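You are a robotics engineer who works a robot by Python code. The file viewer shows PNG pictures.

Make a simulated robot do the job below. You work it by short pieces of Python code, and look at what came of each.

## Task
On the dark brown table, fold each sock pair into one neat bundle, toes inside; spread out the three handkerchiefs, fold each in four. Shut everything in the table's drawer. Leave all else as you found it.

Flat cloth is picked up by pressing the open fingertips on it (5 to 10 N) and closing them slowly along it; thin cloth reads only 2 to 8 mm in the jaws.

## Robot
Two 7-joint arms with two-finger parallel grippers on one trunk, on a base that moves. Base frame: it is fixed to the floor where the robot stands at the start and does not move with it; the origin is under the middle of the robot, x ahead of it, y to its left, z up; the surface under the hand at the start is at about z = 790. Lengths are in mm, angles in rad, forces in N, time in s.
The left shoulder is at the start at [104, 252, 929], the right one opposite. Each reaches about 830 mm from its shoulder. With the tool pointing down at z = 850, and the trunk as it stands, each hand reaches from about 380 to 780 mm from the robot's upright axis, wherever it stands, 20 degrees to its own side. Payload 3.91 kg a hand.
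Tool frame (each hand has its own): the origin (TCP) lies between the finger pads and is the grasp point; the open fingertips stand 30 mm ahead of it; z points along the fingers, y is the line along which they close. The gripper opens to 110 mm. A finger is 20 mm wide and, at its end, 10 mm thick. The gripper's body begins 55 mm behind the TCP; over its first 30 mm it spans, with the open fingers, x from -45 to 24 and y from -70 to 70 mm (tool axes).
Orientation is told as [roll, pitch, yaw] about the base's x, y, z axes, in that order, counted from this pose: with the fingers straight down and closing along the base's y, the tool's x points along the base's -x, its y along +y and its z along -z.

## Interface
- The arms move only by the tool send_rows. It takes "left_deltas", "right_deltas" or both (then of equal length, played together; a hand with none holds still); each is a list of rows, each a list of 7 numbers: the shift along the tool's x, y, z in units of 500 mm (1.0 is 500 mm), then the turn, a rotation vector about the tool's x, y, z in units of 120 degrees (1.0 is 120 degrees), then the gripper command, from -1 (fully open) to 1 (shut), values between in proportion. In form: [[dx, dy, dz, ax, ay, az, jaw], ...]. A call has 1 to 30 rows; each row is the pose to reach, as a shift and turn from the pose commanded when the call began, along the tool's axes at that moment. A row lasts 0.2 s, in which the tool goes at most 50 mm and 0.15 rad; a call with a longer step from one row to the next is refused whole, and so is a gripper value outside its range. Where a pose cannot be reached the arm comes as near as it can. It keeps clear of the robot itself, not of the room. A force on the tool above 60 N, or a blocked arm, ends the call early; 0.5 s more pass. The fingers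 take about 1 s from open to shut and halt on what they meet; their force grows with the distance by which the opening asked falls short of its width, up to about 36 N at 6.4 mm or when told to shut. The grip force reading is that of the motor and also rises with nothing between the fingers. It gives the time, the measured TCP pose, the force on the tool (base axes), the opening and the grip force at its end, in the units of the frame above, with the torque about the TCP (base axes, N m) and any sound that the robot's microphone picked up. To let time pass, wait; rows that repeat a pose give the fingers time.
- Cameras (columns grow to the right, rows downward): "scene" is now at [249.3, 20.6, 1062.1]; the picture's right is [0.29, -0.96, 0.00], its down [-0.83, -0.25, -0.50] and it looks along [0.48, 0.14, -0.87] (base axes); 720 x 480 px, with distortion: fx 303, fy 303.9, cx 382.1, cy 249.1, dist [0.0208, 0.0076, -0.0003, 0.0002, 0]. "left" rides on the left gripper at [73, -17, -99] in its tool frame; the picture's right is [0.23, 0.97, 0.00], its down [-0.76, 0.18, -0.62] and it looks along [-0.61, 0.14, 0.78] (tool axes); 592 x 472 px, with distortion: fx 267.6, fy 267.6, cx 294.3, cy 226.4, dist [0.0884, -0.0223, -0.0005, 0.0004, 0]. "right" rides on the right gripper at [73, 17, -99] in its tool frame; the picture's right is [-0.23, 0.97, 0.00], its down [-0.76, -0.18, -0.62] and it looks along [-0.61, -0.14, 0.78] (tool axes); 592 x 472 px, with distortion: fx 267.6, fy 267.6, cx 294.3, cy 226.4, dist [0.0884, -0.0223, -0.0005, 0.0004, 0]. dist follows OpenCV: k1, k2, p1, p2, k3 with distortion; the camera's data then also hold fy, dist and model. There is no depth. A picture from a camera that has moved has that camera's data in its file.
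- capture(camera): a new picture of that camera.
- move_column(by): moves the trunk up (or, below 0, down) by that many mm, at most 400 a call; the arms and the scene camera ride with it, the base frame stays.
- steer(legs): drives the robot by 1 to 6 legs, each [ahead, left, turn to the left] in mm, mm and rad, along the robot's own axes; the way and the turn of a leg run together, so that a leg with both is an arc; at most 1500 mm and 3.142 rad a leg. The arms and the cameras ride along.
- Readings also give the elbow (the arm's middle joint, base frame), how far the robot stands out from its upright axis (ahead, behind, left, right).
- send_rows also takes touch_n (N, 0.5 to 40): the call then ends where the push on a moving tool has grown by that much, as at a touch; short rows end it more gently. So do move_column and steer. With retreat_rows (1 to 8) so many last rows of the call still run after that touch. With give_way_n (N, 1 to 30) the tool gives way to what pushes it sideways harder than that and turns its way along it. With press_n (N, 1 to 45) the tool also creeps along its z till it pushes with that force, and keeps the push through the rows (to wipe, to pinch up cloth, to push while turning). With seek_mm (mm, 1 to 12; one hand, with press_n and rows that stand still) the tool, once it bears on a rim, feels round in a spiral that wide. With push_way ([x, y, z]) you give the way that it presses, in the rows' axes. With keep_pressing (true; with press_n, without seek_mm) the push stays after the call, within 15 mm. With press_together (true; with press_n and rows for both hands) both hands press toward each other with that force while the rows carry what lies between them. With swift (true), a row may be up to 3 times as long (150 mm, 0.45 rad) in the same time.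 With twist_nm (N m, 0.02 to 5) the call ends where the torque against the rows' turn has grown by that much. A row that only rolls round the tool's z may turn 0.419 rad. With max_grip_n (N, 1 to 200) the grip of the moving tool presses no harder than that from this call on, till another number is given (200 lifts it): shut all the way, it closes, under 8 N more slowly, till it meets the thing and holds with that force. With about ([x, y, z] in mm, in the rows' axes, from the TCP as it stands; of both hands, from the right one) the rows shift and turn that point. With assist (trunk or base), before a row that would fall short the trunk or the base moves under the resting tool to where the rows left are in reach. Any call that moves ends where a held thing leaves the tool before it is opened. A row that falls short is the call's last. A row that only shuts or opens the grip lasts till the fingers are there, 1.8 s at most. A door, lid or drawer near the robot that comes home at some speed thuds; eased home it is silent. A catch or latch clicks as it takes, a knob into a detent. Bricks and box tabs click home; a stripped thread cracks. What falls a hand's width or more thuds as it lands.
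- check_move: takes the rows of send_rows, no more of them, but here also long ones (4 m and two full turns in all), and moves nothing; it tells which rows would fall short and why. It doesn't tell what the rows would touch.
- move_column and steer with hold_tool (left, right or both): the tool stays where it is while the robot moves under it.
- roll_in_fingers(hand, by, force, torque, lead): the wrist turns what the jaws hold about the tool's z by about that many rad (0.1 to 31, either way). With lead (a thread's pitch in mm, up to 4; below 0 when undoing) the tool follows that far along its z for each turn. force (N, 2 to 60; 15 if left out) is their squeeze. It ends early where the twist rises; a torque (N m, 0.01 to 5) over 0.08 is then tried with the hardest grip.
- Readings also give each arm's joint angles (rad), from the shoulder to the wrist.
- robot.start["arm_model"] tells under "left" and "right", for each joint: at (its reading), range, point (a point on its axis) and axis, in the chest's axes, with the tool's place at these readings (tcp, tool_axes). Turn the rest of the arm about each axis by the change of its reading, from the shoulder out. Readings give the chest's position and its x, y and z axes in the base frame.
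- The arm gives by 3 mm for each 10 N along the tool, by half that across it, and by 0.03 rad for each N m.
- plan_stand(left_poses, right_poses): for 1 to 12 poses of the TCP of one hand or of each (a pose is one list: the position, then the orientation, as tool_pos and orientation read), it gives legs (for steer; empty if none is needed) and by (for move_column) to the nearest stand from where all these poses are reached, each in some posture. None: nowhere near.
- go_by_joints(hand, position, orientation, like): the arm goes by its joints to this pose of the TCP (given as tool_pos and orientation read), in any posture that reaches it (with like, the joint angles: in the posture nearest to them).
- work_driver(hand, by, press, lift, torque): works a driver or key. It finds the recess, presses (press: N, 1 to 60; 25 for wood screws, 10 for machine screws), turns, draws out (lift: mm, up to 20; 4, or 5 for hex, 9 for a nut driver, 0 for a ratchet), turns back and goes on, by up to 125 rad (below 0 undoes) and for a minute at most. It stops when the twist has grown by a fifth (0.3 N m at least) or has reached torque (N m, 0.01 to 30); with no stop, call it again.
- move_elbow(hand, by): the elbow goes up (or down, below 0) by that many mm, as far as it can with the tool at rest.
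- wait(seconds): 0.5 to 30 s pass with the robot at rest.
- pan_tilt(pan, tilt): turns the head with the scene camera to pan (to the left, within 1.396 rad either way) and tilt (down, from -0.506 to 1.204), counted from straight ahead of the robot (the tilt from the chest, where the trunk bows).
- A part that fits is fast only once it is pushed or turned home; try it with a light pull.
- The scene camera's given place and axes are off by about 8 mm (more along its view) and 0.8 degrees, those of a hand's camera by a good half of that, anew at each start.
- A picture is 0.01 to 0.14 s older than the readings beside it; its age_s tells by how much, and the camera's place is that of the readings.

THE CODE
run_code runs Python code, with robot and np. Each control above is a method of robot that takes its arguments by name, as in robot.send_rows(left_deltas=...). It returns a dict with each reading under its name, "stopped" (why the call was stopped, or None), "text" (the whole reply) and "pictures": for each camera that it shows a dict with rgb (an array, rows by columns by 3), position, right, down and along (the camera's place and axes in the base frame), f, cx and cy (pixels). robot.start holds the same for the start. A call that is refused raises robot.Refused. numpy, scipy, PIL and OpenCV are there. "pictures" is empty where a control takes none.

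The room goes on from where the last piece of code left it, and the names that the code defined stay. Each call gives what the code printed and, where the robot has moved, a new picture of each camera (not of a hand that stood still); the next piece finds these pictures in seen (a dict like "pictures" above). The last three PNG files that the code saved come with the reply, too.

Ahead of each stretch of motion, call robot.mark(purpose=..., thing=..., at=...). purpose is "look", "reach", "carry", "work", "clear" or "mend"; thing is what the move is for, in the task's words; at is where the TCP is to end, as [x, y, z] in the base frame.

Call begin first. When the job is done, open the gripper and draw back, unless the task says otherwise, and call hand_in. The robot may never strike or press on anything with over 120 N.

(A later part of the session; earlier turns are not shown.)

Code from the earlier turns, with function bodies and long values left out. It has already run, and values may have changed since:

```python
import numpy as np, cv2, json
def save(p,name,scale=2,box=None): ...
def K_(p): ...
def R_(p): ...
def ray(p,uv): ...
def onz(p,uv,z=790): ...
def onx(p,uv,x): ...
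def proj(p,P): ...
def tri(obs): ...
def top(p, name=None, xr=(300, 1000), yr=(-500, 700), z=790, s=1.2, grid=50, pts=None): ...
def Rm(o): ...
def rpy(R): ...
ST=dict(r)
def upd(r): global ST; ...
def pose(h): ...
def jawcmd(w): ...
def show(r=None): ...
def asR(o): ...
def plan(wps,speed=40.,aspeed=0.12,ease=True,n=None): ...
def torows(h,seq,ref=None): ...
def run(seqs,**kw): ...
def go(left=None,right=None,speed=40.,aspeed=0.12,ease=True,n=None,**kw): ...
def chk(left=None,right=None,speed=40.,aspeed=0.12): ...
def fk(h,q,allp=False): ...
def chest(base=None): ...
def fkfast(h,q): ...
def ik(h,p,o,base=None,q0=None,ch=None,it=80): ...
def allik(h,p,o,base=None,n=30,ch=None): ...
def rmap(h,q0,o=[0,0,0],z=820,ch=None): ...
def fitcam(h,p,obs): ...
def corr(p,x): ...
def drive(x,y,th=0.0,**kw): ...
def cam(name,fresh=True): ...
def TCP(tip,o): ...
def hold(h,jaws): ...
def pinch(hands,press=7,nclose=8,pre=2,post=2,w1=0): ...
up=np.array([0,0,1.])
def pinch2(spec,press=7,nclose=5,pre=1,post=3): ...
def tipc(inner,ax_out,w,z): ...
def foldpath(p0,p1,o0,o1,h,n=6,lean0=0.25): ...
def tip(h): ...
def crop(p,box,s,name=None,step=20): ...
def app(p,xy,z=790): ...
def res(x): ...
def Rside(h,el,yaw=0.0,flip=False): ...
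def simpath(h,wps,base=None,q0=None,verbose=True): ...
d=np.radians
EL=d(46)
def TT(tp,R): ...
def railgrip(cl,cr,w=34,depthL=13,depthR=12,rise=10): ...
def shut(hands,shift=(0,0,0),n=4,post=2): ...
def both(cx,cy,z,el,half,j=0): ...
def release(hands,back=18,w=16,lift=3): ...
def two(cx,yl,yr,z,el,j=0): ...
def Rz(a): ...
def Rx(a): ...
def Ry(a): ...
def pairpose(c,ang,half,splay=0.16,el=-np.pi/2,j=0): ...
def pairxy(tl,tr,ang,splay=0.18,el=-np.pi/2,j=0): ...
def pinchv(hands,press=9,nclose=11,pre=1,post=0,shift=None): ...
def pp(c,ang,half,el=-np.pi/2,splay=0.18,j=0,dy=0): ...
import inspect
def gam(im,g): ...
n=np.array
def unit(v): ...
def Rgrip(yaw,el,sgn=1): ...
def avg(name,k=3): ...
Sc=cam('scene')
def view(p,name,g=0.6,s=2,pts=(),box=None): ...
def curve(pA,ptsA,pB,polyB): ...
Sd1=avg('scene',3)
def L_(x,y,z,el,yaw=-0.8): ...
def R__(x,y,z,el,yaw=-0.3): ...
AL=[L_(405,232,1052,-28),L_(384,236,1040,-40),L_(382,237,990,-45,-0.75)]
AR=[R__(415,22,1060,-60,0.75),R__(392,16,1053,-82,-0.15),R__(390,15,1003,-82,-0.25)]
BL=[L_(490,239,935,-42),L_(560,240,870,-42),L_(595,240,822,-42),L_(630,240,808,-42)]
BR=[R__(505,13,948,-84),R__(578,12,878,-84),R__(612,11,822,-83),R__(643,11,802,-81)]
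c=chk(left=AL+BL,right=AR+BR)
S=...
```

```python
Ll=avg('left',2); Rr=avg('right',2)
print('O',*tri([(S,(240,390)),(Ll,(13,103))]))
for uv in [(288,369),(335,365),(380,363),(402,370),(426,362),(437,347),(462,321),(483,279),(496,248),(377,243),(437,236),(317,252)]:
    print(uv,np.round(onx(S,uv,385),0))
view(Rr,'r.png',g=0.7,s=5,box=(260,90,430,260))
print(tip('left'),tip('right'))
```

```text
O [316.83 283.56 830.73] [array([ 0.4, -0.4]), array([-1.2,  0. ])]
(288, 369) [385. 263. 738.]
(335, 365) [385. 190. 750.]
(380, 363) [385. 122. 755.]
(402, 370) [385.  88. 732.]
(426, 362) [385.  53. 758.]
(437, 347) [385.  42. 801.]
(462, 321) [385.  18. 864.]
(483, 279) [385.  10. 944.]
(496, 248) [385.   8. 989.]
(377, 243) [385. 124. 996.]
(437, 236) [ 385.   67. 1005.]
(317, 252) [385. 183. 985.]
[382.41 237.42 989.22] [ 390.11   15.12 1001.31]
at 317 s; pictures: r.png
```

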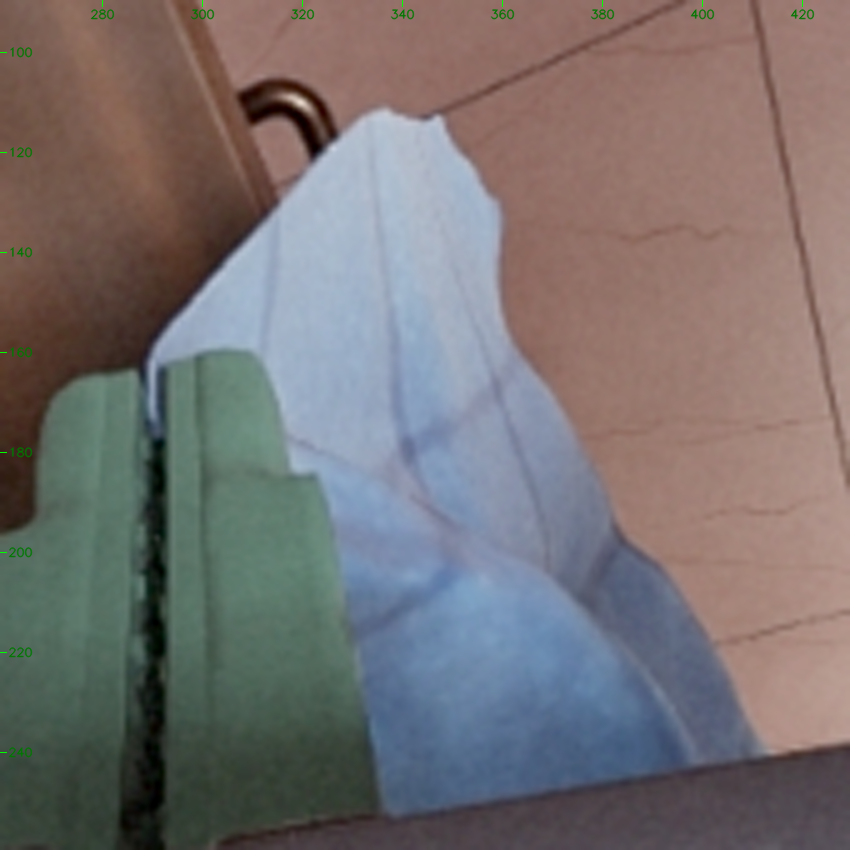

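```python
sc={'r1c3':(441,280),'r2c3':(414,303),'r3c3':(393,339),'bc3':(380,363),'q1':(402,370),'q2':(426,362),'r3e':(437,347),'r2e':(462,321),'r1e':(483,279),'bc2':(335,365),'r3c2':(348,330),'r2c2':(357,302)}
rc=[(341,179),(349,205),(360,168),(363,162),(347,113),(336,111),(333,113),(314,131),(360,131),(383,195),(372,208),(317,177),(345,122)]
for k,a in sc.items():
    o=sorted(((np.abs(np.array(tri([(S,a),(Rr,b)])[1])).sum(),b) for b in rc))[:3]
    print(k,[(round(e,1),b,tri([(S,a),(Rr,b)])[0].round().tolist()) for e,b in o])
view(Ll,'l.png',g=0.55,s=4,box=(0,60,300,260))
```

```text
r1c3 [(np.float64(3.9), (341, 179), [379.0, 56.0, 947.0]), (np.float64(5.9), (317, 177), [397.0, 53.0, 931.0]), (np.float64(7.6), (383, 195), [353.0, 63.0, 976.0])]
r2c3 [(np.float64(1.2), (341, 179), [388.0, 81.0, 898.0]), (np.float64(2.6), (383, 195), [355.0, 86.0, 940.0]), (np.float64(11.4), (317, 177), [413.0, 80.0, 872.0])]
r3c3 [(np.float64(3.2), (360, 168), [375.0, 106.0, 842.0]), (np.float64(5.3), (363, 162), [372.0, 104.0, 840.0]), (np.float64(15.2), (314, 131), [443.0, 94.0, 711.0])]
bc3 [(np.float64(0.8), (314, 131), [463.0, 123.0, 597.0]), (np.float64(9.9), (363, 162), [373.0, 125.0, 788.0]), (np.float64(18.9), (360, 168), [375.0, 127.0, 791.0])]
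q1 [(np.float64(0.6), (345, 122), [387.0, 88.0, 729.0]), (np.float64(3.4), (360, 131), [367.0, 92.0, 772.0]), (np.float64(3.6), (333, 113), [406.0, 84.0, 685.0])]
q2 [(np.float64(5.7), (347, 113), [373.0, 59.0, 786.0]), (np.float64(8.7), (336, 111), [385.0, 57.0, 764.0]), (np.float64(12.4), (333, 113), [389.0, 57.0, 761.0])]
r3e [(np.float64(0.8), (347, 113), [370.0, 48.0, 829.0]), (np.float64(3.8), (336, 111), [381.0, 45.0, 811.0]), (np.float64(7.6), (333, 113), [384.0, 45.0, 808.0])]
r2e [(np.float64(1.3), (347, 113), [363.0, 28.0, 896.0]), (np.float64(1.5), (336, 111), [372.0, 25.0, 885.0]), (np.float64(5.0), (333, 113), [374.0, 25.0, 883.0])]
r1e [(np.float64(2.1), (314, 131), [381.0, 13.0, 949.0]), (np.float64(11.1), (363, 162), [353.0, 29.0, 983.0]), (np.float64(18.4), (360, 131), [355.0, 20.0, 972.0])]
bc2 [(np.float64(3.2), (383, 195), [366.0, 185.0, 792.0]), (np.float64(7.3), (341, 179), [436.0, 208.0, 655.0]), (np.float64(17.5), (360, 168), [402.0, 191.0, 698.0])]
r3c2 [(np.float64(3.7), (372, 208), [380.0, 162.0, 850.0]), (np.float64(5.7), (349, 205), [409.0, 169.0, 811.0]), (np.float64(9.8), (317, 177), [477.0, 179.0, 688.0])]
r2c2 [(np.float64(20.5), (349, 205), [407.0, 147.0, 861.0]), (np.float64(29.9), (372, 208), [381.0, 142.0, 892.0]), (np.float64(35.0), (317, 177), [458.0, 146.0, 782.0])]
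at 317 s; pictures: l.png
```

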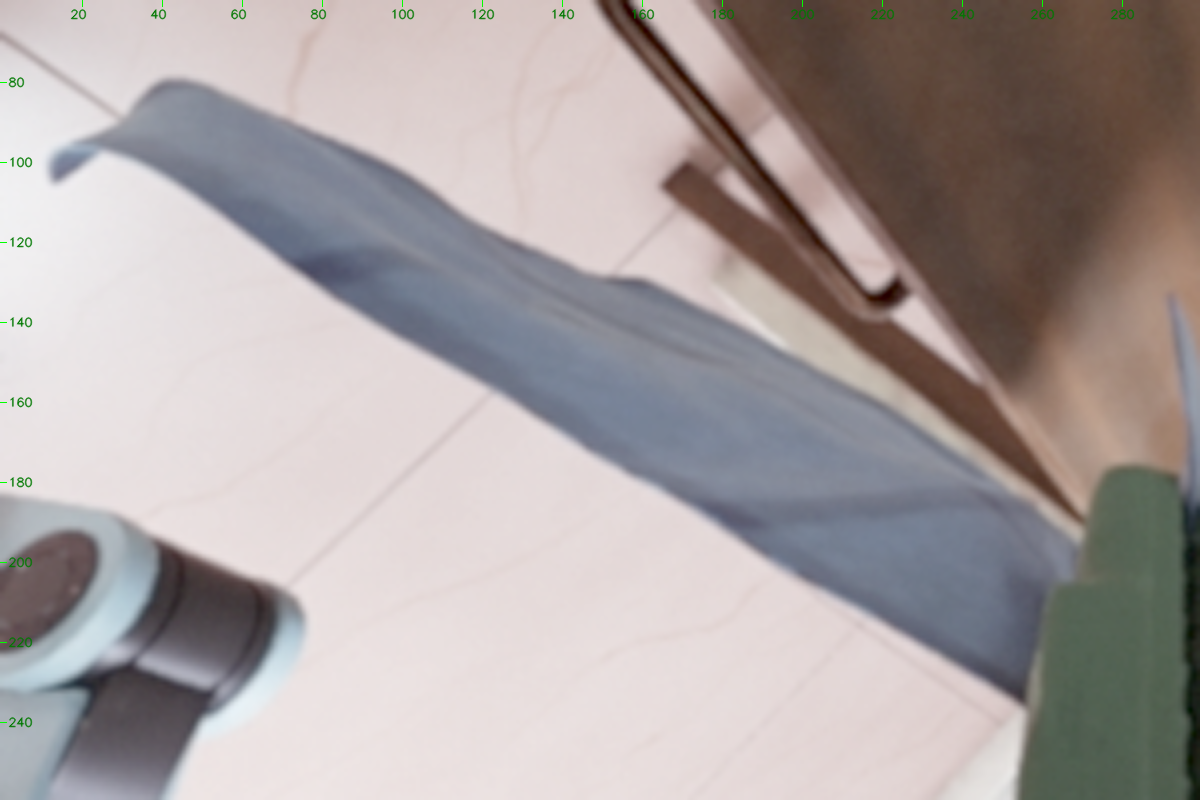

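```python
BL=[L_(392,215,938,-48,-0.72),L_(440,218,925,-45),L_(505,226,880,-43),L_(555,233,835,-42),L_(600,238,822,-42)]
BR=[R__(400,-9,950,-82),R__(452,-7,936,-83),R__(520,1,888,-84),R__(572,7,836,-84),R__(616,11,818,-83)]
simpath('left',[(a,b) for a,b,c in BL]); simpath('right',[(a,b) for a,b,c in BR]); c=chk(left=BL,right=BR)
if 'every row' in c['text']:
    robot.mark(purpose='work',thing='blue handkerchief',at=list(map(float,BL[-1][0])))
    r=go(left=BL,right=BR,speed=20,aspeed=0.11); show()
    S=avg('scene',2); view(S,'s.png',g=0.8,s=4,box=(220,160,520,380)); top(S,'t.png',(340,740),(-120,400),793,2.2)
```

```text
left [377. 228. 960.] err 0.0 dq 0.06 q [ 1.76  0.71 -0.81  2.43  1.17 -1.61 -0.81] elb [273. 574. 938.] wr [ 281.  312. 1102.]
   left [425. 233. 946.] err 0.0 dq 0.08 q [ 1.68  0.75 -0.8   2.29  1.15 -1.44 -1.06] elb [259. 584. 923.] wr [ 332.  330. 1081.]
   left [490. 242. 900.] err 0.0 dq 0.06 q [ 1.59  0.74 -0.84  2.08  1.07 -1.25 -1.25] elb [250. 581. 899.] wr [ 393.  341. 1030.]
   left [539. 249. 855.] err 0.0 dq 0.07 q [ 1.54  0.7  -0.87  1.89  1.05 -1.11 -1.42] elb [249. 570. 882.] wr [441. 350. 982.]
   left [584. 254. 842.] err 0.0 dq 0.1 q [ 1.57  0.63 -0.88  1.69  1.1  -1.06 -1.55] elb [264. 552. 883.] wr [486. 355. 969.]
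   right [396.  -8. 980.] err 0.0 dq 0.03 q [ 2.46  0.6  -1.46  1.97  1.76 -1.74  0.11] elb [ 293. -293. 1111.] wr [ 371.    0. 1168.]
   right [449.  -6. 966.] err 0.0 dq 0.07 q [ 2.41  0.54 -1.49  1.78  1.7  -1.72 -0.03] elb [ 305. -277. 1100.] wr [ 426.    1. 1154.]
   right [517.   2. 918.] err 0.0 dq 0.08 q [ 2.32  0.44 -1.55  1.51  1.6  -1.64 -0.21] elb [ 325. -245. 1074.] wr [ 498.    8. 1107.]
   right [569.   8. 866.] err 0.0 dq 0.09 q [ 2.24  0.33 -1.59  1.25  1.53 -1.55 -0.36] elb [ 339. -211. 1047.] wr [ 550.   14. 1055.]
   right [613.  12. 848.] err 0.1 dq 0.15 q [ 2.21  0.21 -1.61  0.97  1.51 -1.51 -0.51] elb [ 347. -171. 1036.] wr [ 590.   19. 1036.]
10 rows: every row is in reach
t 321.6 stopped: None base [-66.2, 125.3, -0.003] chest [0.6, 123.6, 1037.3]
  left [584.9, 254.0, 842.9] [0.841, 0.002, -2.375] F [-0.1, 0.3, 0.0] w 1.7 g 28.0 elb [264.0, 551.9, 883.1] q [1.571, 0.632, -0.876, 1.684, 1.1, -1.059, -1.562]
  right [611.1, 12.7, 847.6] [-0.116, -0.005, 1.269] F [0.1, -0.1, -0.3] w 1.7 g 36.2 elb [346.9, -171.9, 1034.1] q [2.196, 0.213, -1.587, 0.979, 1.499, -1.515, -0.506]
  > left joints allow a turn about the tool's z of: [1.571, -5.411]
  > right joints allow a turn about the tool's z of: [3.491, -2.443]
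at 322 s; pictures: scene, right, left, s.png, t.png
```

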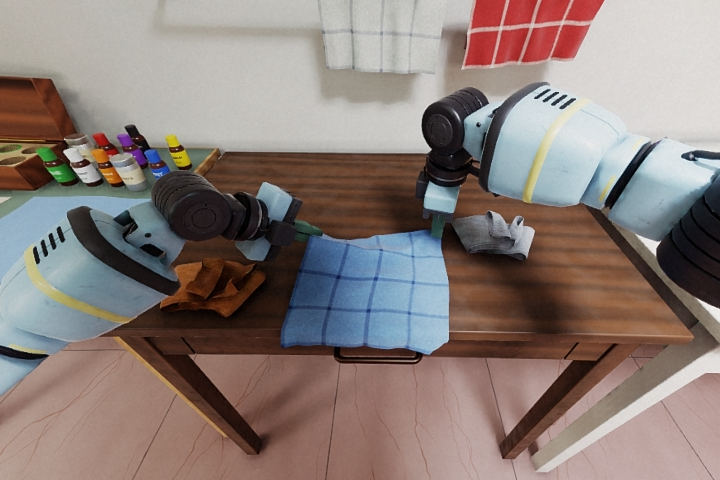

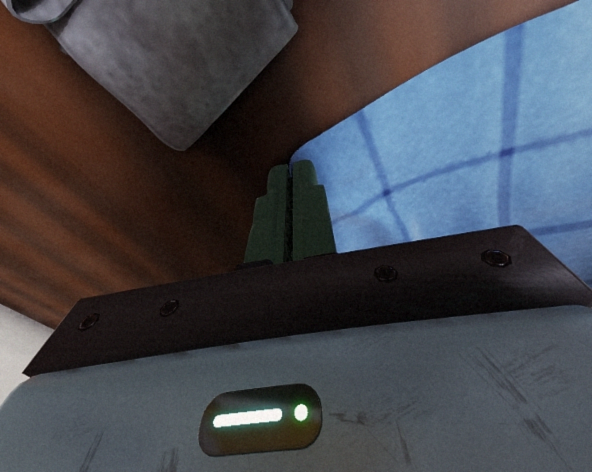

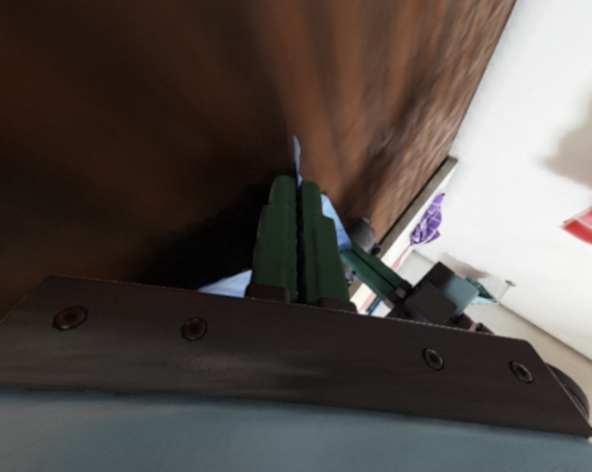

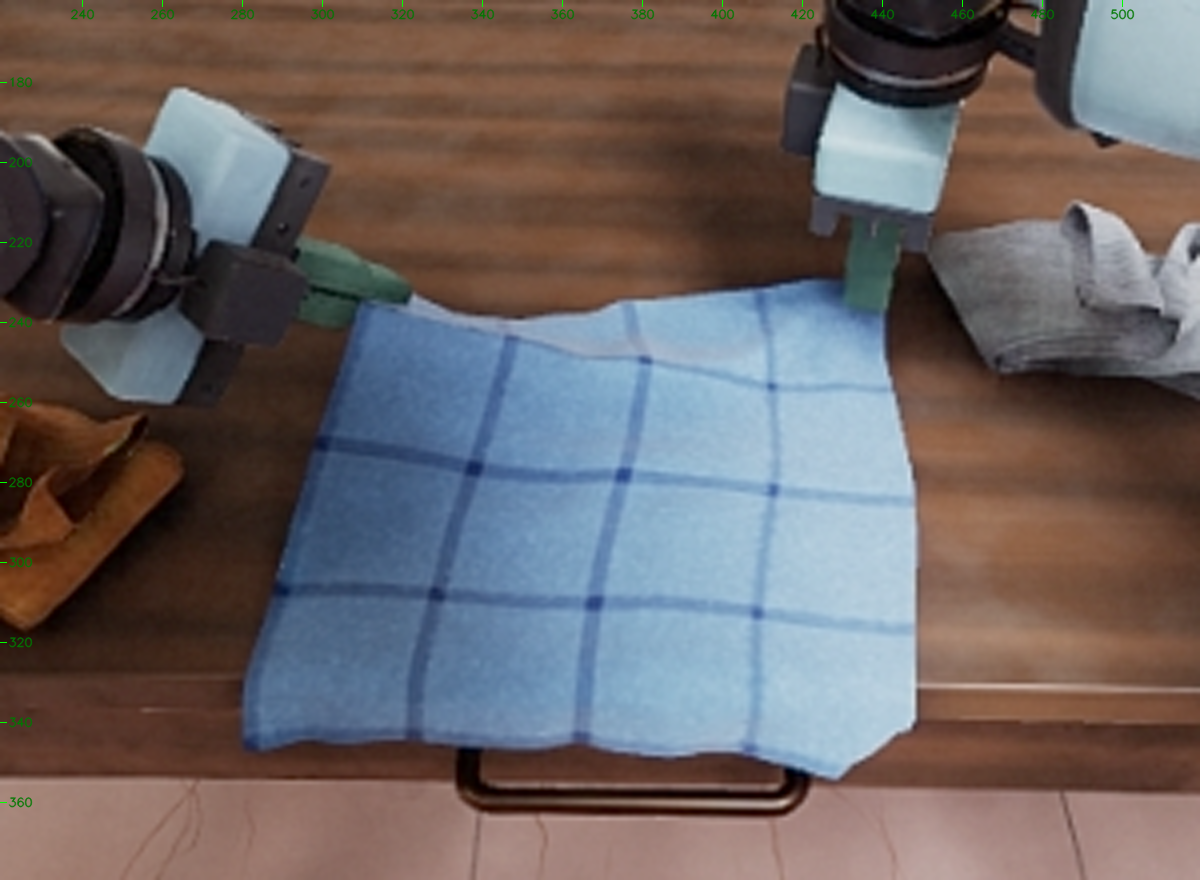

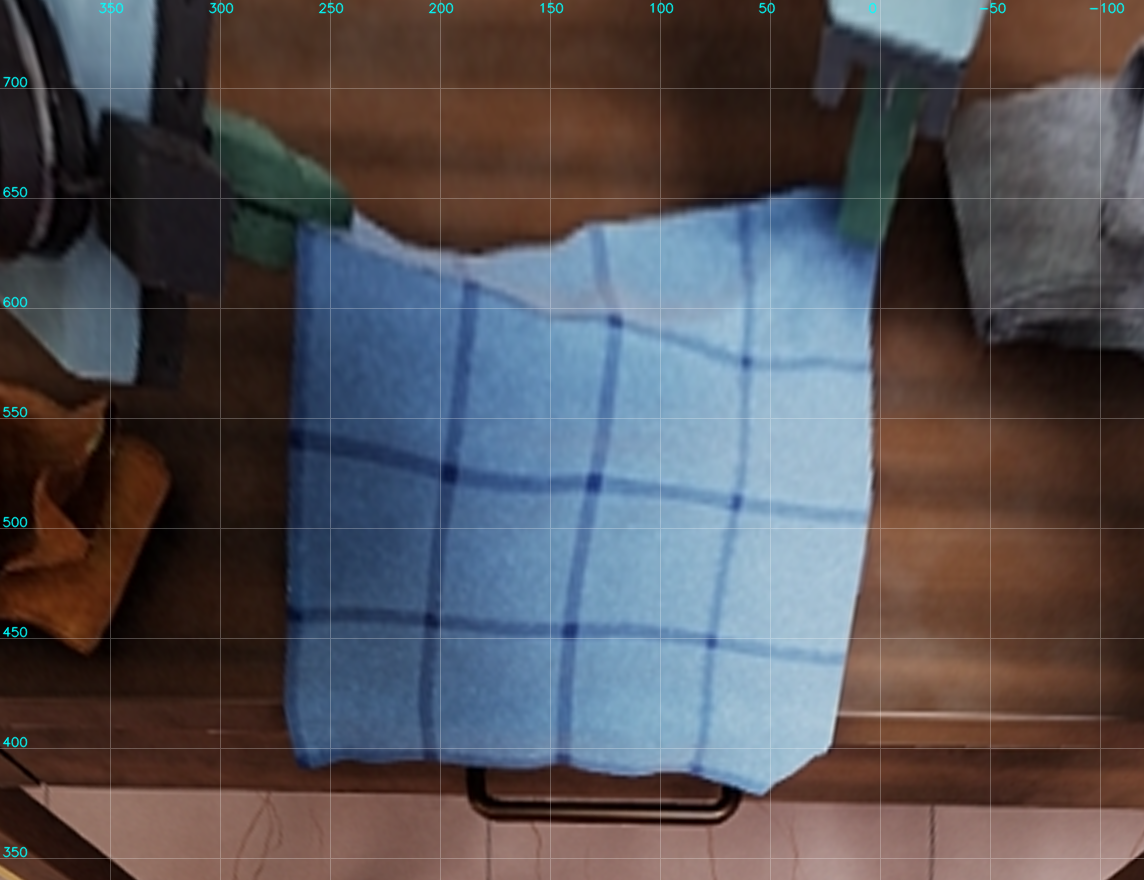

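```python
CL=[L_(609,241,812,-42),L_(608,241,806,-42)]; CR=[R__(636,11,808,-82),R__(640,11,801,-82)]
robot.mark(purpose='work',thing='blue handkerchief',at=list(map(float,CR[-1][0])))
r=go(left=CL,right=CR,speed=9); print(r['stopped'],tip('left'),tip('right'),ST['left_force'],ST['right_force'])
pl,Rl=pose('left'); pr,Rr_=pose('right')
b=unit([-Rl[0,2]*0.6,-Rl[1,2],0]); fw=unit([0.8,-0.6,0])
sl=[(pl+up*2,Rl,9),(pl+up*4,Rl,15),(pl+up*4+b*3,Rl,15),(pl+up*5+b*14,Rl,15),(pl+up*7+b*28,Rl,15),(pl+up*22+b*36,Rl,18),(pl+up*55+b*38,Rl,24),(pl+up*80+b*38,Rl,30)]
sr=[(pr+fw*3,Rr_,9),(pr+fw*7,Rr_,16),(pr+fw*10,Rr_,18),(pr+fw*12+up*3,Rr_,18),(pr+fw*12+up*12,Rr_,18),(pr+fw*8+up*32,Rr_,20),(pr+up*62,Rr_,24),(pr-fw*10+up*85,Rr_,30)]
robot.mark(purpose='clear',thing='blue handkerchief',at=list(map(float,sr[-1][0])))
r=run({'left':sl,'right':sr}); show()
S=avg('scene',2); view(S,'s.png',g=0.8,s=4,box=(220,160,520,380)); top(S,'t.png',(340,740),(-120,400),793,2.2)
```

```text
None [607.85 241.36 805.78] [640.9   10.7  801.62] [0.2, 0.0, 0.1] [0.0, 0.2, 0.2]
t 325.2 stopped: None base [-66.1, 125.3, -0.003] chest [0.9, 123.6, 1036.5]
  left [573.3, 290.1, 906.4] [0.836, -0.002, -2.372] F [0.0, 0.1, -0.2] w 30.4 g 0.0 elb [260.0, 576.9, 912.1] q [1.649, 0.719, -0.805, 1.752, 1.222, -1.176, -1.559]
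  right [629.2, 17.8, 916.3] [-0.145, 0.002, 1.27] F [0.3, -0.4, -0.2] w 29.4 g 0.2 elb [346.1, -141.8, 1070.1] q [2.306, 0.124, -1.574, 0.805, 1.536, -1.593, -0.599]
  > left joints allow a turn about the tool's z of: [1.396, -5.411]
  > right joints allow a turn about the tool's z of: [3.491, -2.269]
at 325 s; pictures: scene, right, left, s.png, t.png
```

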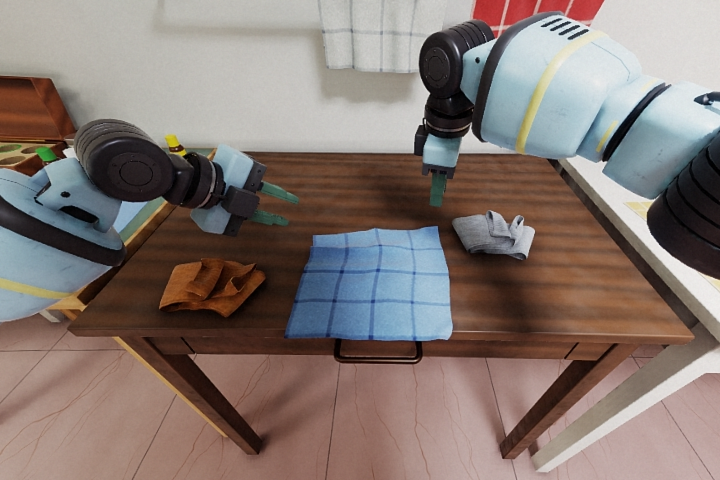

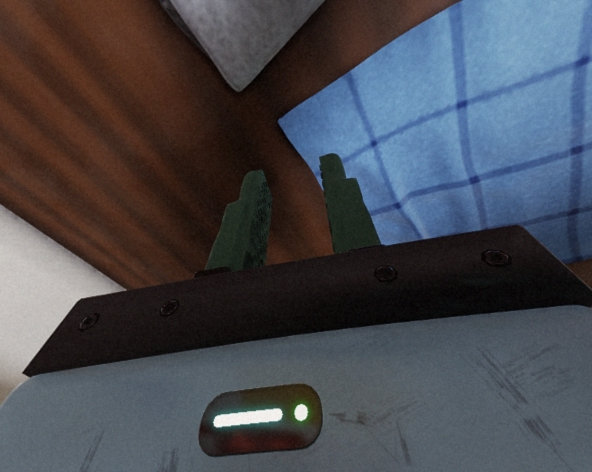

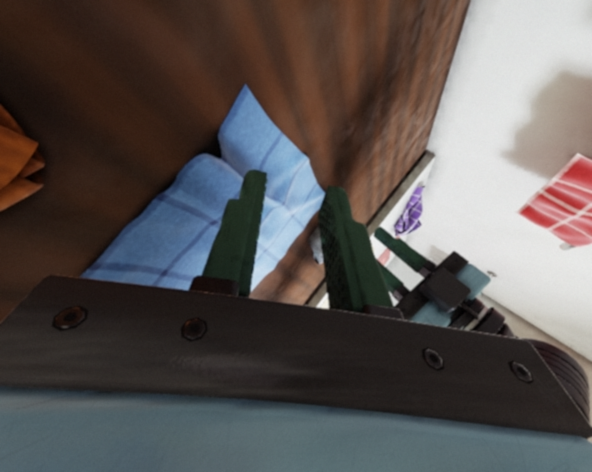

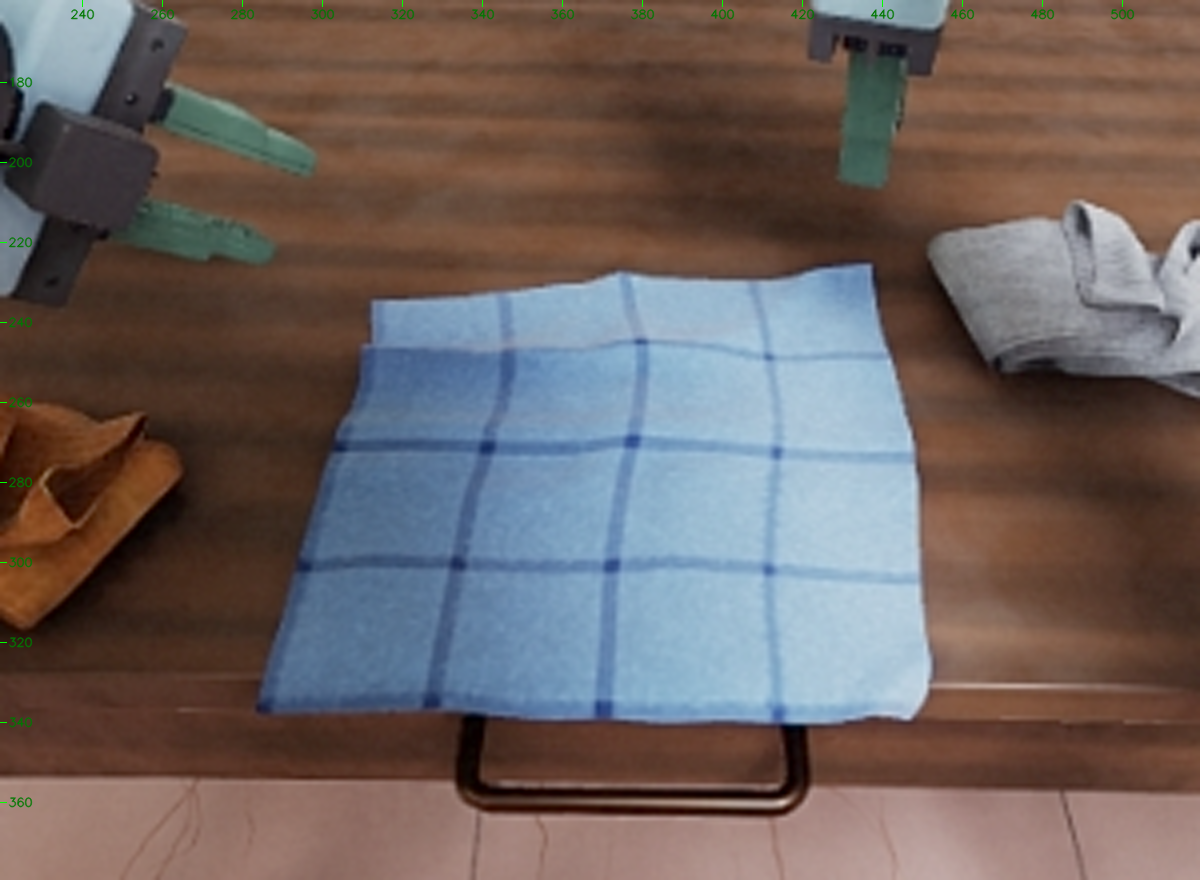

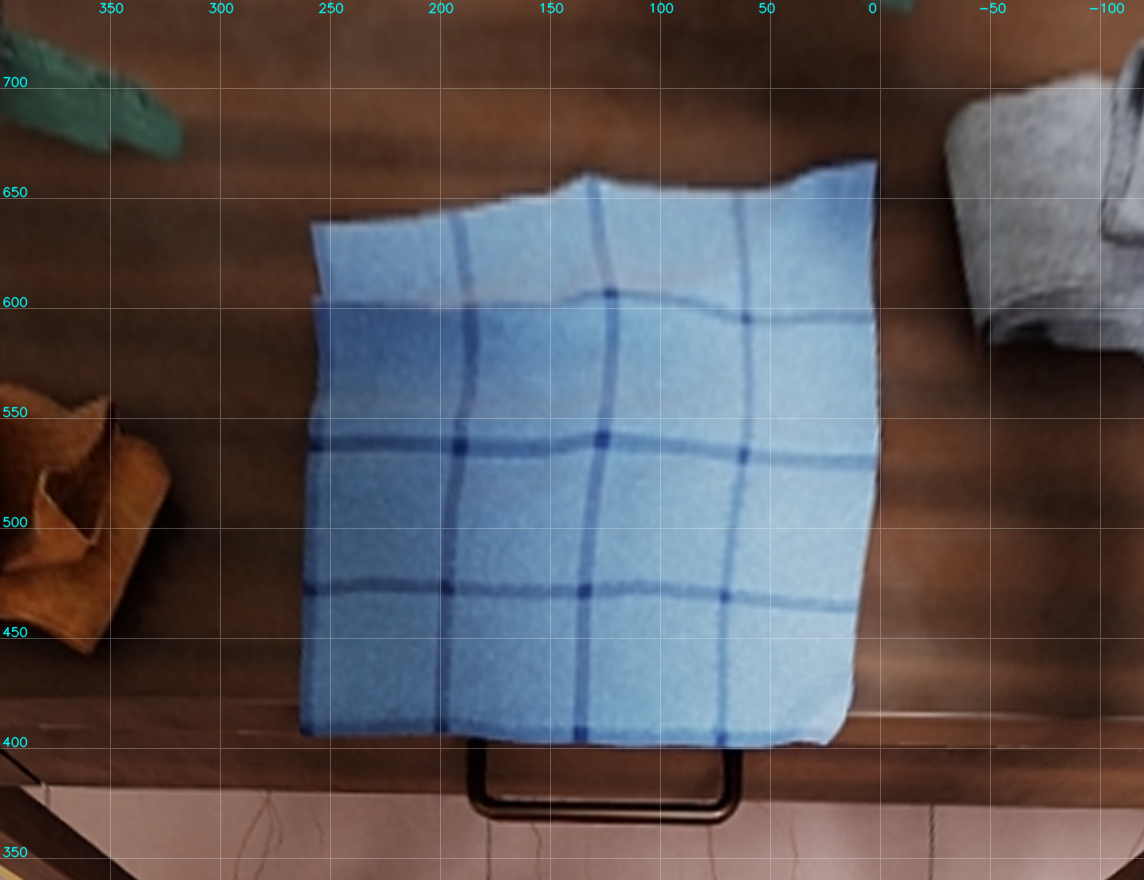

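```python
Sblue=S
top(S,'t.png',(380,1020),(-400,640),795,1.3)
qL=[1.3,0.4,-0.5,1.8,1.0,-0.8,-1.3]
for el in (46,36):
  for h,y in (('left',-68),('right',-268)):
    R=Rside(h,d(el)); q0=ST['left_joint angles'] if h=='left' else [1.58,0.56,-0.34,2.0,1.6,-1.47,-1.72]
    b=(105,-168,0)
    q,w=simpath(h,[(TT([700,y,960],Rside(h,d(-20))),Rside(h,d(-20))),(TT([780,y,985],Rside(h,0)),Rside(h,0)),(TT([905,y,1015],R),R),(TT([912,y,1040],R),R)],base=b,q0=q0,verbose=False)
    q,e,pts=ik(h,TT([905,y,1015],R),R,b,q); print(el,h,round(w,1),q.round(2),pts[3:].round().tolist())
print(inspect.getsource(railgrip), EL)
```

```text
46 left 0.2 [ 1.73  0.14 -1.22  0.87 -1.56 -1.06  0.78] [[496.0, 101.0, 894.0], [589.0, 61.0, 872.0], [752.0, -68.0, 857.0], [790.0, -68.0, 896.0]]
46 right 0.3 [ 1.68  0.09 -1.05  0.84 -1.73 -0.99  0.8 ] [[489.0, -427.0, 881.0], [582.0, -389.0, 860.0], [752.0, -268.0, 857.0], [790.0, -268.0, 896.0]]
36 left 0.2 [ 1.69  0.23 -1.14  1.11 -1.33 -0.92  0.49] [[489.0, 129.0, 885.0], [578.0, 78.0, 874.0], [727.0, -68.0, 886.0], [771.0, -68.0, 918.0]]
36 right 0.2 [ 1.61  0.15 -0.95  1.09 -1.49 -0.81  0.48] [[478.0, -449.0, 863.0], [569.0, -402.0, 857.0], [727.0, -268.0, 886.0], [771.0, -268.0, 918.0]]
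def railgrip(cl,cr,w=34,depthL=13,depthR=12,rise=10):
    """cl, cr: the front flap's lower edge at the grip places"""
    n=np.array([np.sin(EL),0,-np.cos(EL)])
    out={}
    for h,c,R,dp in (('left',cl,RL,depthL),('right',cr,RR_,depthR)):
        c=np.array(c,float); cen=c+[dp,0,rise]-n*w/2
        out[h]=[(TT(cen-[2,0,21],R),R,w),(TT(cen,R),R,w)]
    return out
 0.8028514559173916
at 325 s; pictures: t.png
```

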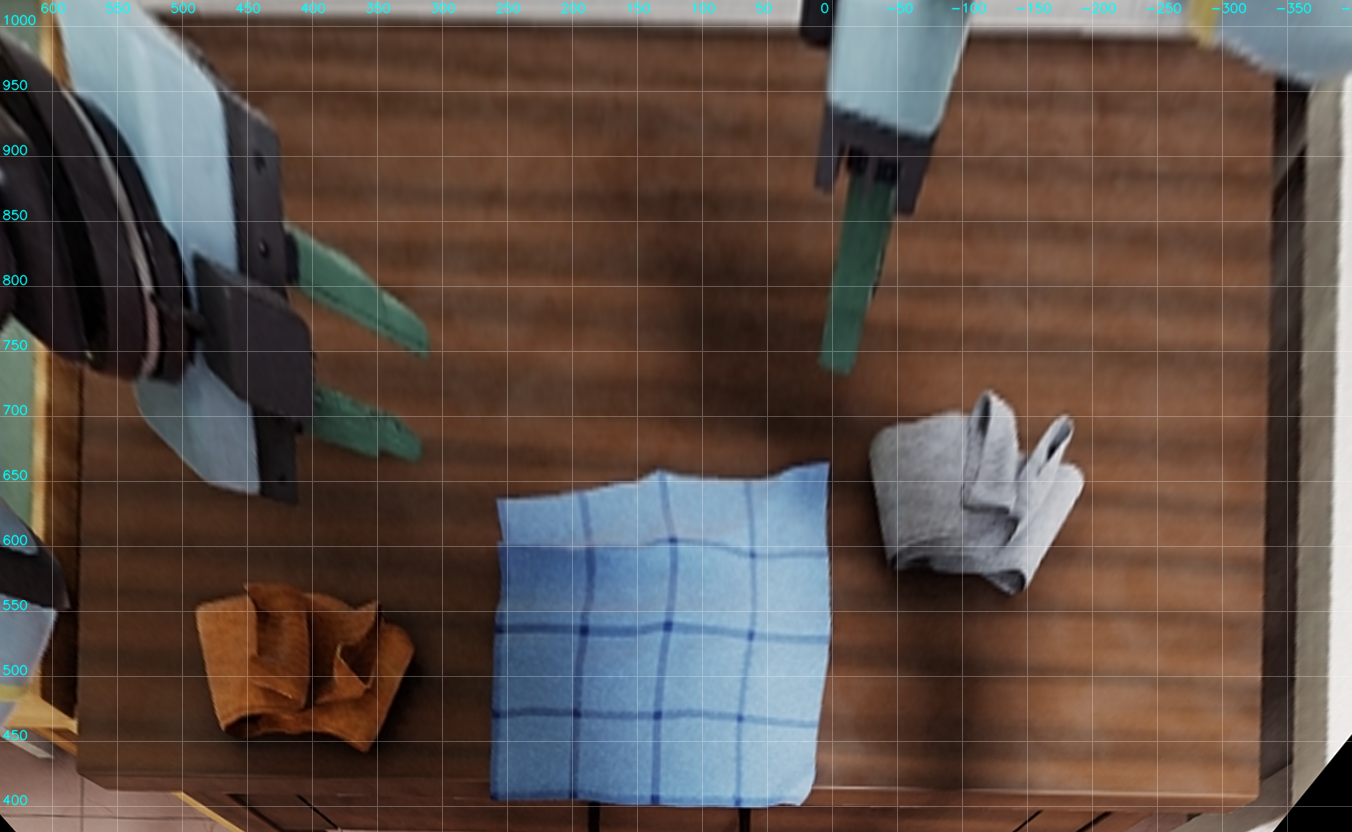

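```python
Ll=avg('left',2)
print('P',*tri([(S,(312.5,234.5)),(Ll,(246,85))])); print('ridge',*tri([(S,(310,246)),(Ll,(205,154))])); print('foot',onz(Ll,(222,156),793),onz(Ll,(246,85),793),onz(Ll,(300,150),793))
RS=Ry(-d(14))@Rside('left',-np.pi/2,-1.57)
W=[(TT([600,245,880],Rside('left',d(-62),-1.15)),Rside('left',d(-62),-1.15),42),(TT([630,222,835],RS),RS,50),(TT([630,220,803],RS),RS,50)]
simpath('left',[(a,b) for a,b,c in W]+[(TT([655,220,795],RS),RS)]); c=chk(left=W+[(TT([655,220,795],RS),RS,50)])
```

```text
P [636.94 259.1  792.97] [array([-0.3,  0.6]), array([1.8, 0.1])]
ridge [583.   256.09 805.29] [array([-1.9,  2.8]), array([9.4, 0.2])]
foot [586.95 237.42 793.  ] [635.75 260.38 793.  ] [649.16 156.99 793.  ]
   left [594. 258. 906.] err 0.0 dq 0.1 q [ 1.91  0.48 -0.96  1.32  1.4  -1.53 -1.98] elb [321. 504. 964.] wr [ 558.  339. 1074.]
   left [623. 222. 864.] err 0.0 dq 0.05 q [ 2.05  0.23 -1.25  1.09  1.15 -1.6  -2.34] elb [349. 423. 994.] wr [ 577.  222. 1048.]
   left [623. 220. 832.] err 0.2 dq 0.02 q [ 2.    0.23 -1.27  1.09  1.12 -1.55 -2.34] elb [347. 422. 978.] wr [ 577.  220. 1016.]
   left [648. 220. 824.] err 0.0 dq 0.1 q [ 2.01  0.16 -1.27  0.89  1.12 -1.5  -2.44] elb [350. 397. 982.] wr [ 602.  220. 1008.]
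13 rows: every row is in reach
at 325 s; pictures: scene
```

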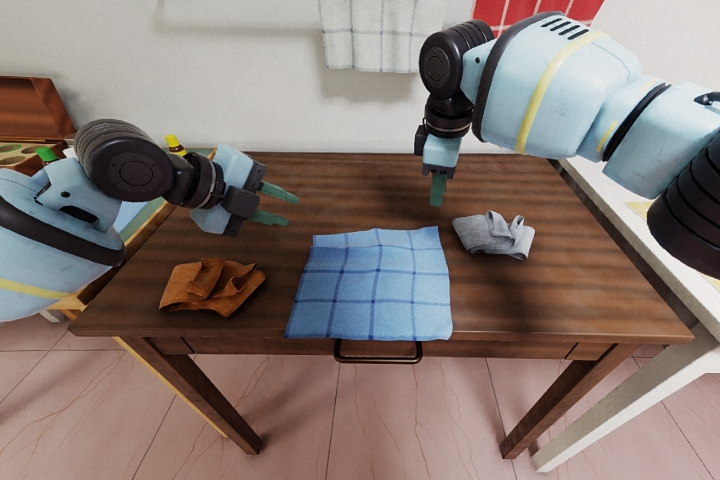

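```python
robot.mark(purpose='work',thing='blue handkerchief',at=list(map(float,TT([654,220,795],RS))))
r=go(left=W,speed=32)
r=go(left=[(TT([630,220,788],RS),RS,50)],speed=5,ease=False,touch_n=3); print(r['stopped'],tip('left'),ST['left_force'])
p,R=pose('left')
pw=list(map(float,R.T@n([0,0,-1.])))
r=upd(robot.send_rows(left_deltas=torows('left',[(p+n([x,0,0.]),R,50) for x in (0,4,10,16,21,24)]),press_n=3.5,push_way=pw)); print(r['stopped'],tip('left'),ST['left_force'])
p,R=pose('left')
robot.mark(purpose='clear',thing='blue handkerchief',at=list(map(float,p+[-20,20,70])))
r=go(left=[(p+[0,0,25],R,50),(p+[-30,30,75],R,70)],speed=30)
S=avg('scene',2); top(S,'t.png',(340,740),(-120,400),793,2.2)
```

```text
stopped in row 3 (left hand): the force on the tool changed by as much as was asked; the commanded pose now lies on the row's line, as far along as the tool got [630.68 220.76 795.5 ] [0.4, 0.2, 0.8]
None [653.28 220.06 795.4 ] [-1.0, 0.0, 3.9]
at 332 s; pictures: scene, left, t.png
```

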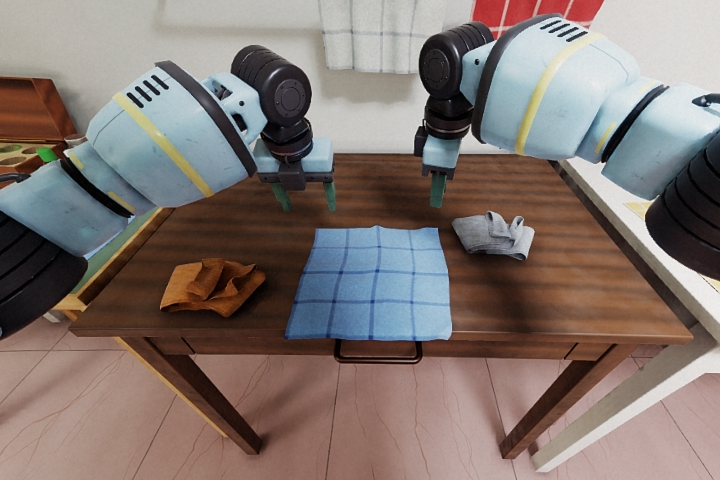

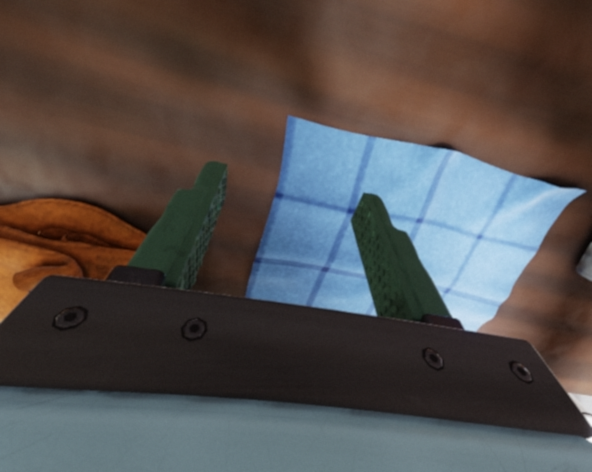

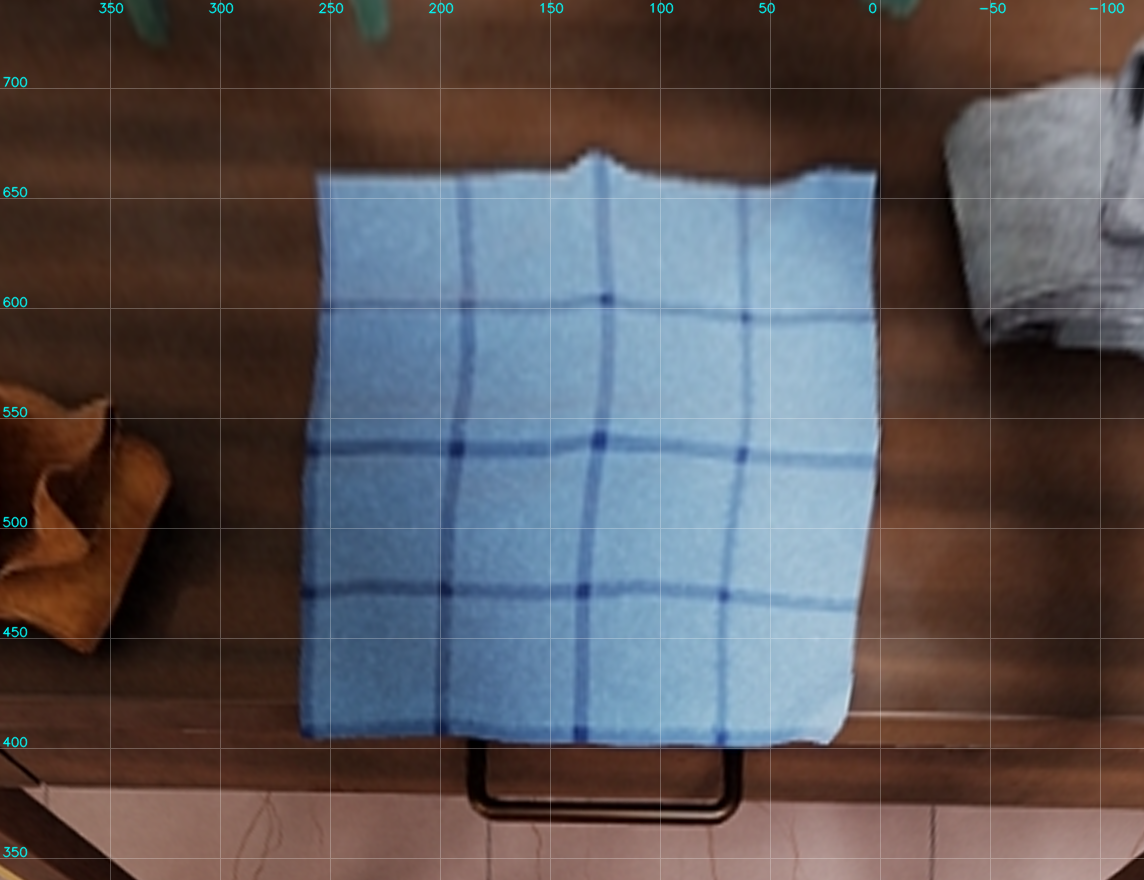

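```python
RPl=Rside('left',-np.pi/2,-1.57); RPr=Rside('right',-np.pi/2,1.57)
WL=[(TT([500,370,885],RPl),RPl,75),(TT([422,407,850],RPl),RPl,75),(TT([420,407,796],RPl),RPl,75)]
Rm_=Rside('right',d(-88),0.8)
WR=[(TT([570,-60,885],Rm_),Rm_,60),(TT([527,-107,850],RPr),RPr,75),(TT([525,-107,796],RPr),RPr,75)]
simpath('left',[(a,b) for a,b,c in WL]); simpath('right',[(a,b) for a,b,c in WR]); c=chk(left=WL,right=WR)
if 'every row' in c['text']:
    robot.mark(purpose='reach',thing='sock bundles',at=list(map(float,WL[-1][0])))
    r=go(left=WL,right=WR,speed=34,aspeed=0.13); show()
    S=cam('scene'); view(S,'s.png',g=0.8)
```

```text
left [500. 370. 915.] err 0.0 dq 0.08 q [ 2.    0.7  -1.09  1.61  1.45 -1.95 -2.28] elb [290. 568. 996.] wr [ 500.  370. 1105.]
   left [422. 407. 880.] err 0.0 dq 0.1 q [ 1.87  0.95 -1.05  1.96  1.51 -1.88 -2.18] elb [230. 630. 977.] wr [ 422.  407. 1070.]
   left [420. 407. 826.] err 0.0 dq 0.04 q [ 1.77  0.97 -1.1   1.98  1.41 -1.78 -2.2 ] elb [219. 634. 957.] wr [ 420.  407. 1016.]
   right [569. -61. 915.] err 0.3 dq 0.09 q [ 2.28  0.46 -1.52  1.22  1.64 -1.66 -1.61] elb [ 323. -253. 1064.] wr [ 565.  -66. 1105.]
   right [ 527. -107.  880.] err 0.2 dq 0.09 q [ 2.23  0.66 -1.54  1.48  1.61 -1.65 -2.32] elb [ 296. -310. 1045.] wr [ 527. -107. 1070.]
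   right [ 525. -107.  826.] err 0.0 dq 0.03 q [ 2.15  0.66 -1.57  1.5   1.56 -1.56 -2.32] elb [ 295. -312. 1021.] wr [ 525. -107. 1016.]
20 rows: every row is in reach
t 336.7 stopped: None base [-66.1, 125.3, -0.003] chest [0.2, 123.6, 1039.1]
  left [419.4, 406.4, 826.9] [-0.002, -0.006, -3.14] F [0.1, 0.0, 0.4] w 75.6 g 0.1 elb [220.2, 639.2, 987.2] q [1.927, 1.004, -1.306, 1.976, 1.48, -1.681, -2.182]
  right [524.9, -107.0, 825.6] [-0.002, 0.002, 3.141] F [0.0, -0.3, -0.1] w 74.5 g 0.0 elb [293.9, -312.1, 1020.0] q [2.14, 0.665, -1.566, 1.497, 1.55, -1.555, -2.316]
  > left joints allow a turn about the tool's z of: [0.698, -5.061]
  > right joints allow a turn about the tool's z of: [5.236, -0.698]
at 337 s; pictures: scene, right, left, s.png
```

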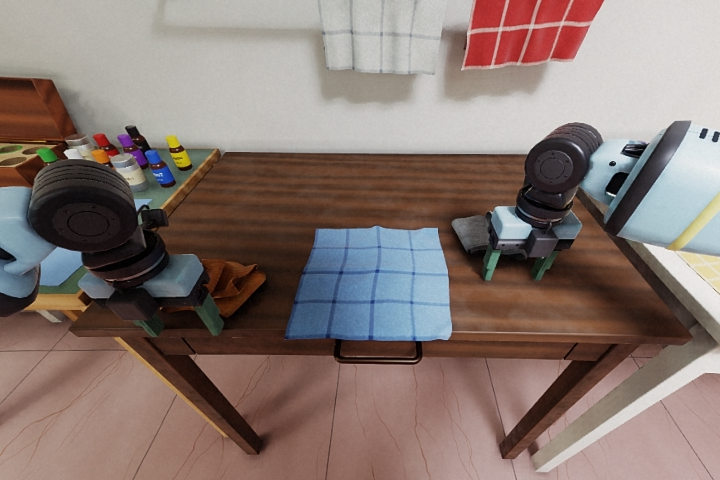

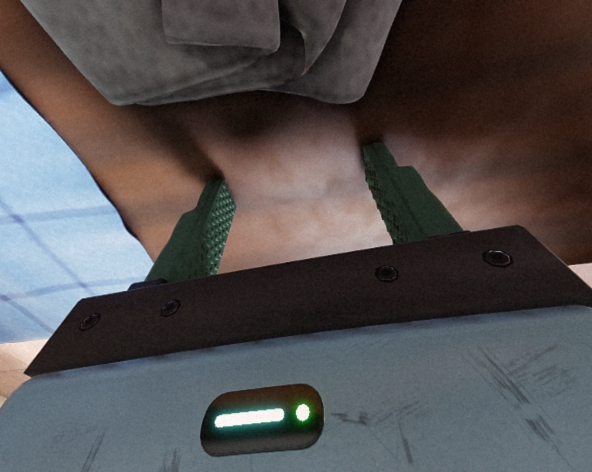

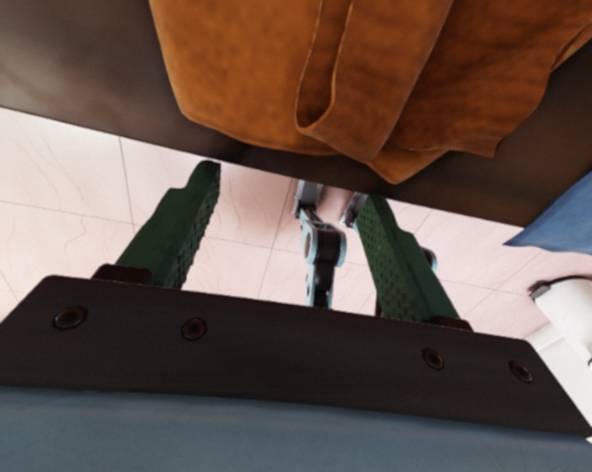

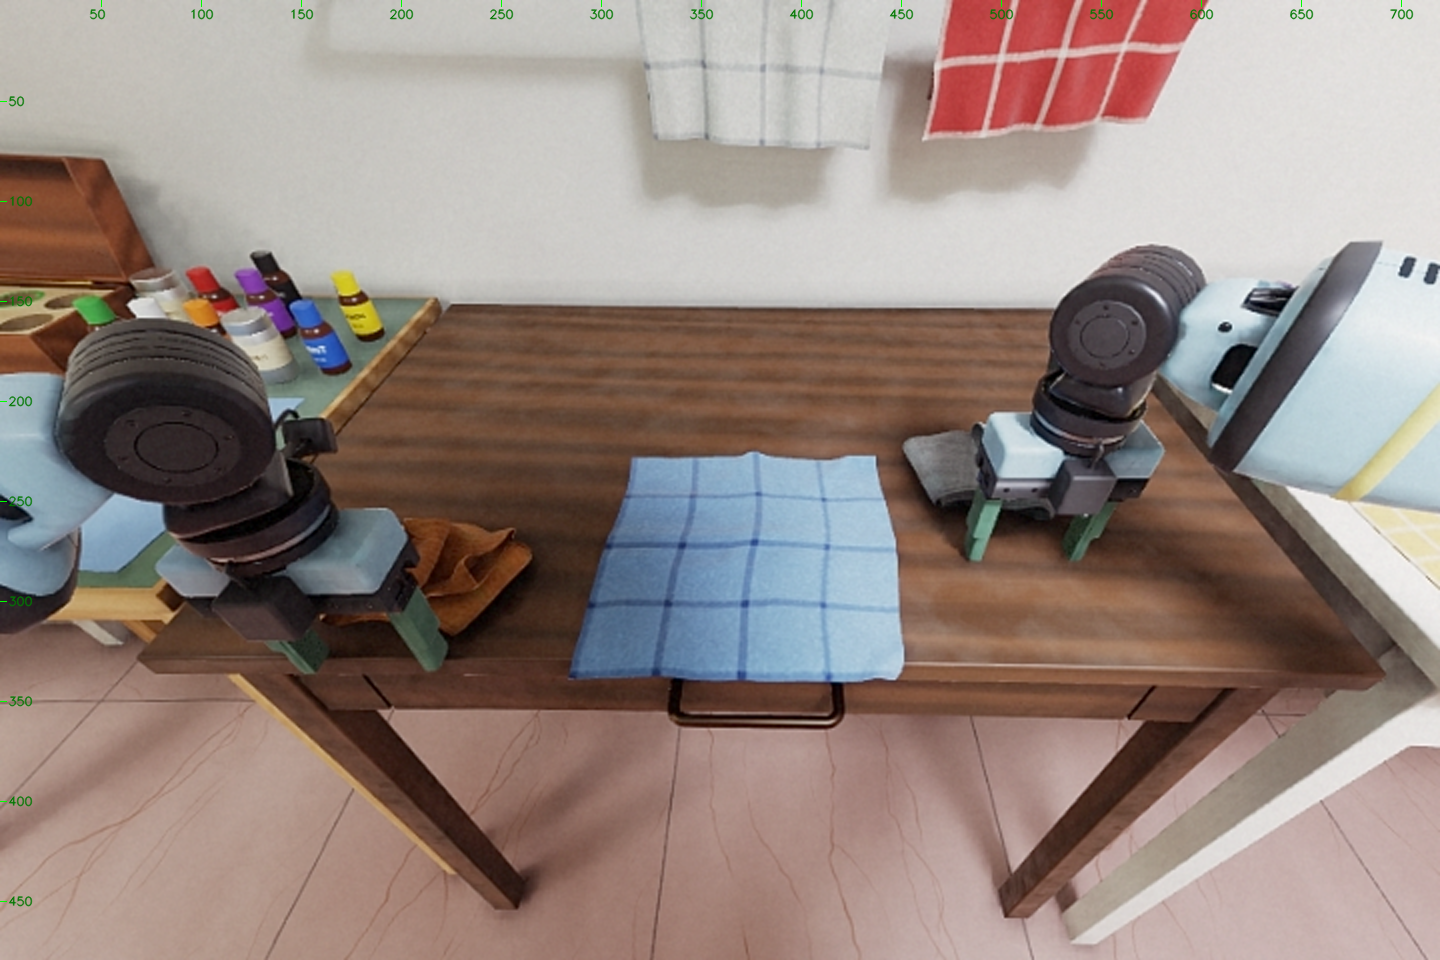

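```python
print([l for l in ST['text'].split('\n') if 'stands' in l])
robot.mark(purpose='work',thing='sock bundles',at=[598.,401.,824.])
r=go(left=[(TT([430,405,794.3],RPl),RPl,75)],right=[(TT([530,-101,794.3],RPr),RPr,75)],speed=8); print(tip('left'),tip('right'),ST['left_force'],ST['right_force'])
r=drive(102,119,touch_n=14); show()
S=cam('scene'); view(S,'s.png',g=0.8)
```

```text
['stands out: [690.0, 320.0, 590.0, 500.0]']
[429.36 405.36 793.4 ] [ 529.99 -100.34  794.3 ] [0.0, 0.1, 0.1] [0.1, -0.5, 0.0]
t 342.7 stopped: None base [105.6, 114.3, 0.002] chest [171.7, 117.3, 1039.0]
  left [599.6, 401.5, 824.0] [-0.002, 0.002, -3.135] F [0.2, 0.1, -0.2] w 74.5 g 0.1 elb [393.1, 630.0, 984.9] q [1.925, 0.983, -1.307, 1.941, 1.464, -1.674, -2.199]
  right [702.5, -103.9, 824.3] [-0.002, 0.002, -3.136] F [-0.1, -0.3, 0.1] w 74.5 g 0.0 elb [471.8, -310.0, 1019.8] q [2.138, 0.642, -1.564, 1.471, 1.546, -1.553, -2.318]
at 343 s; pictures: scene, right, left, s.png
```

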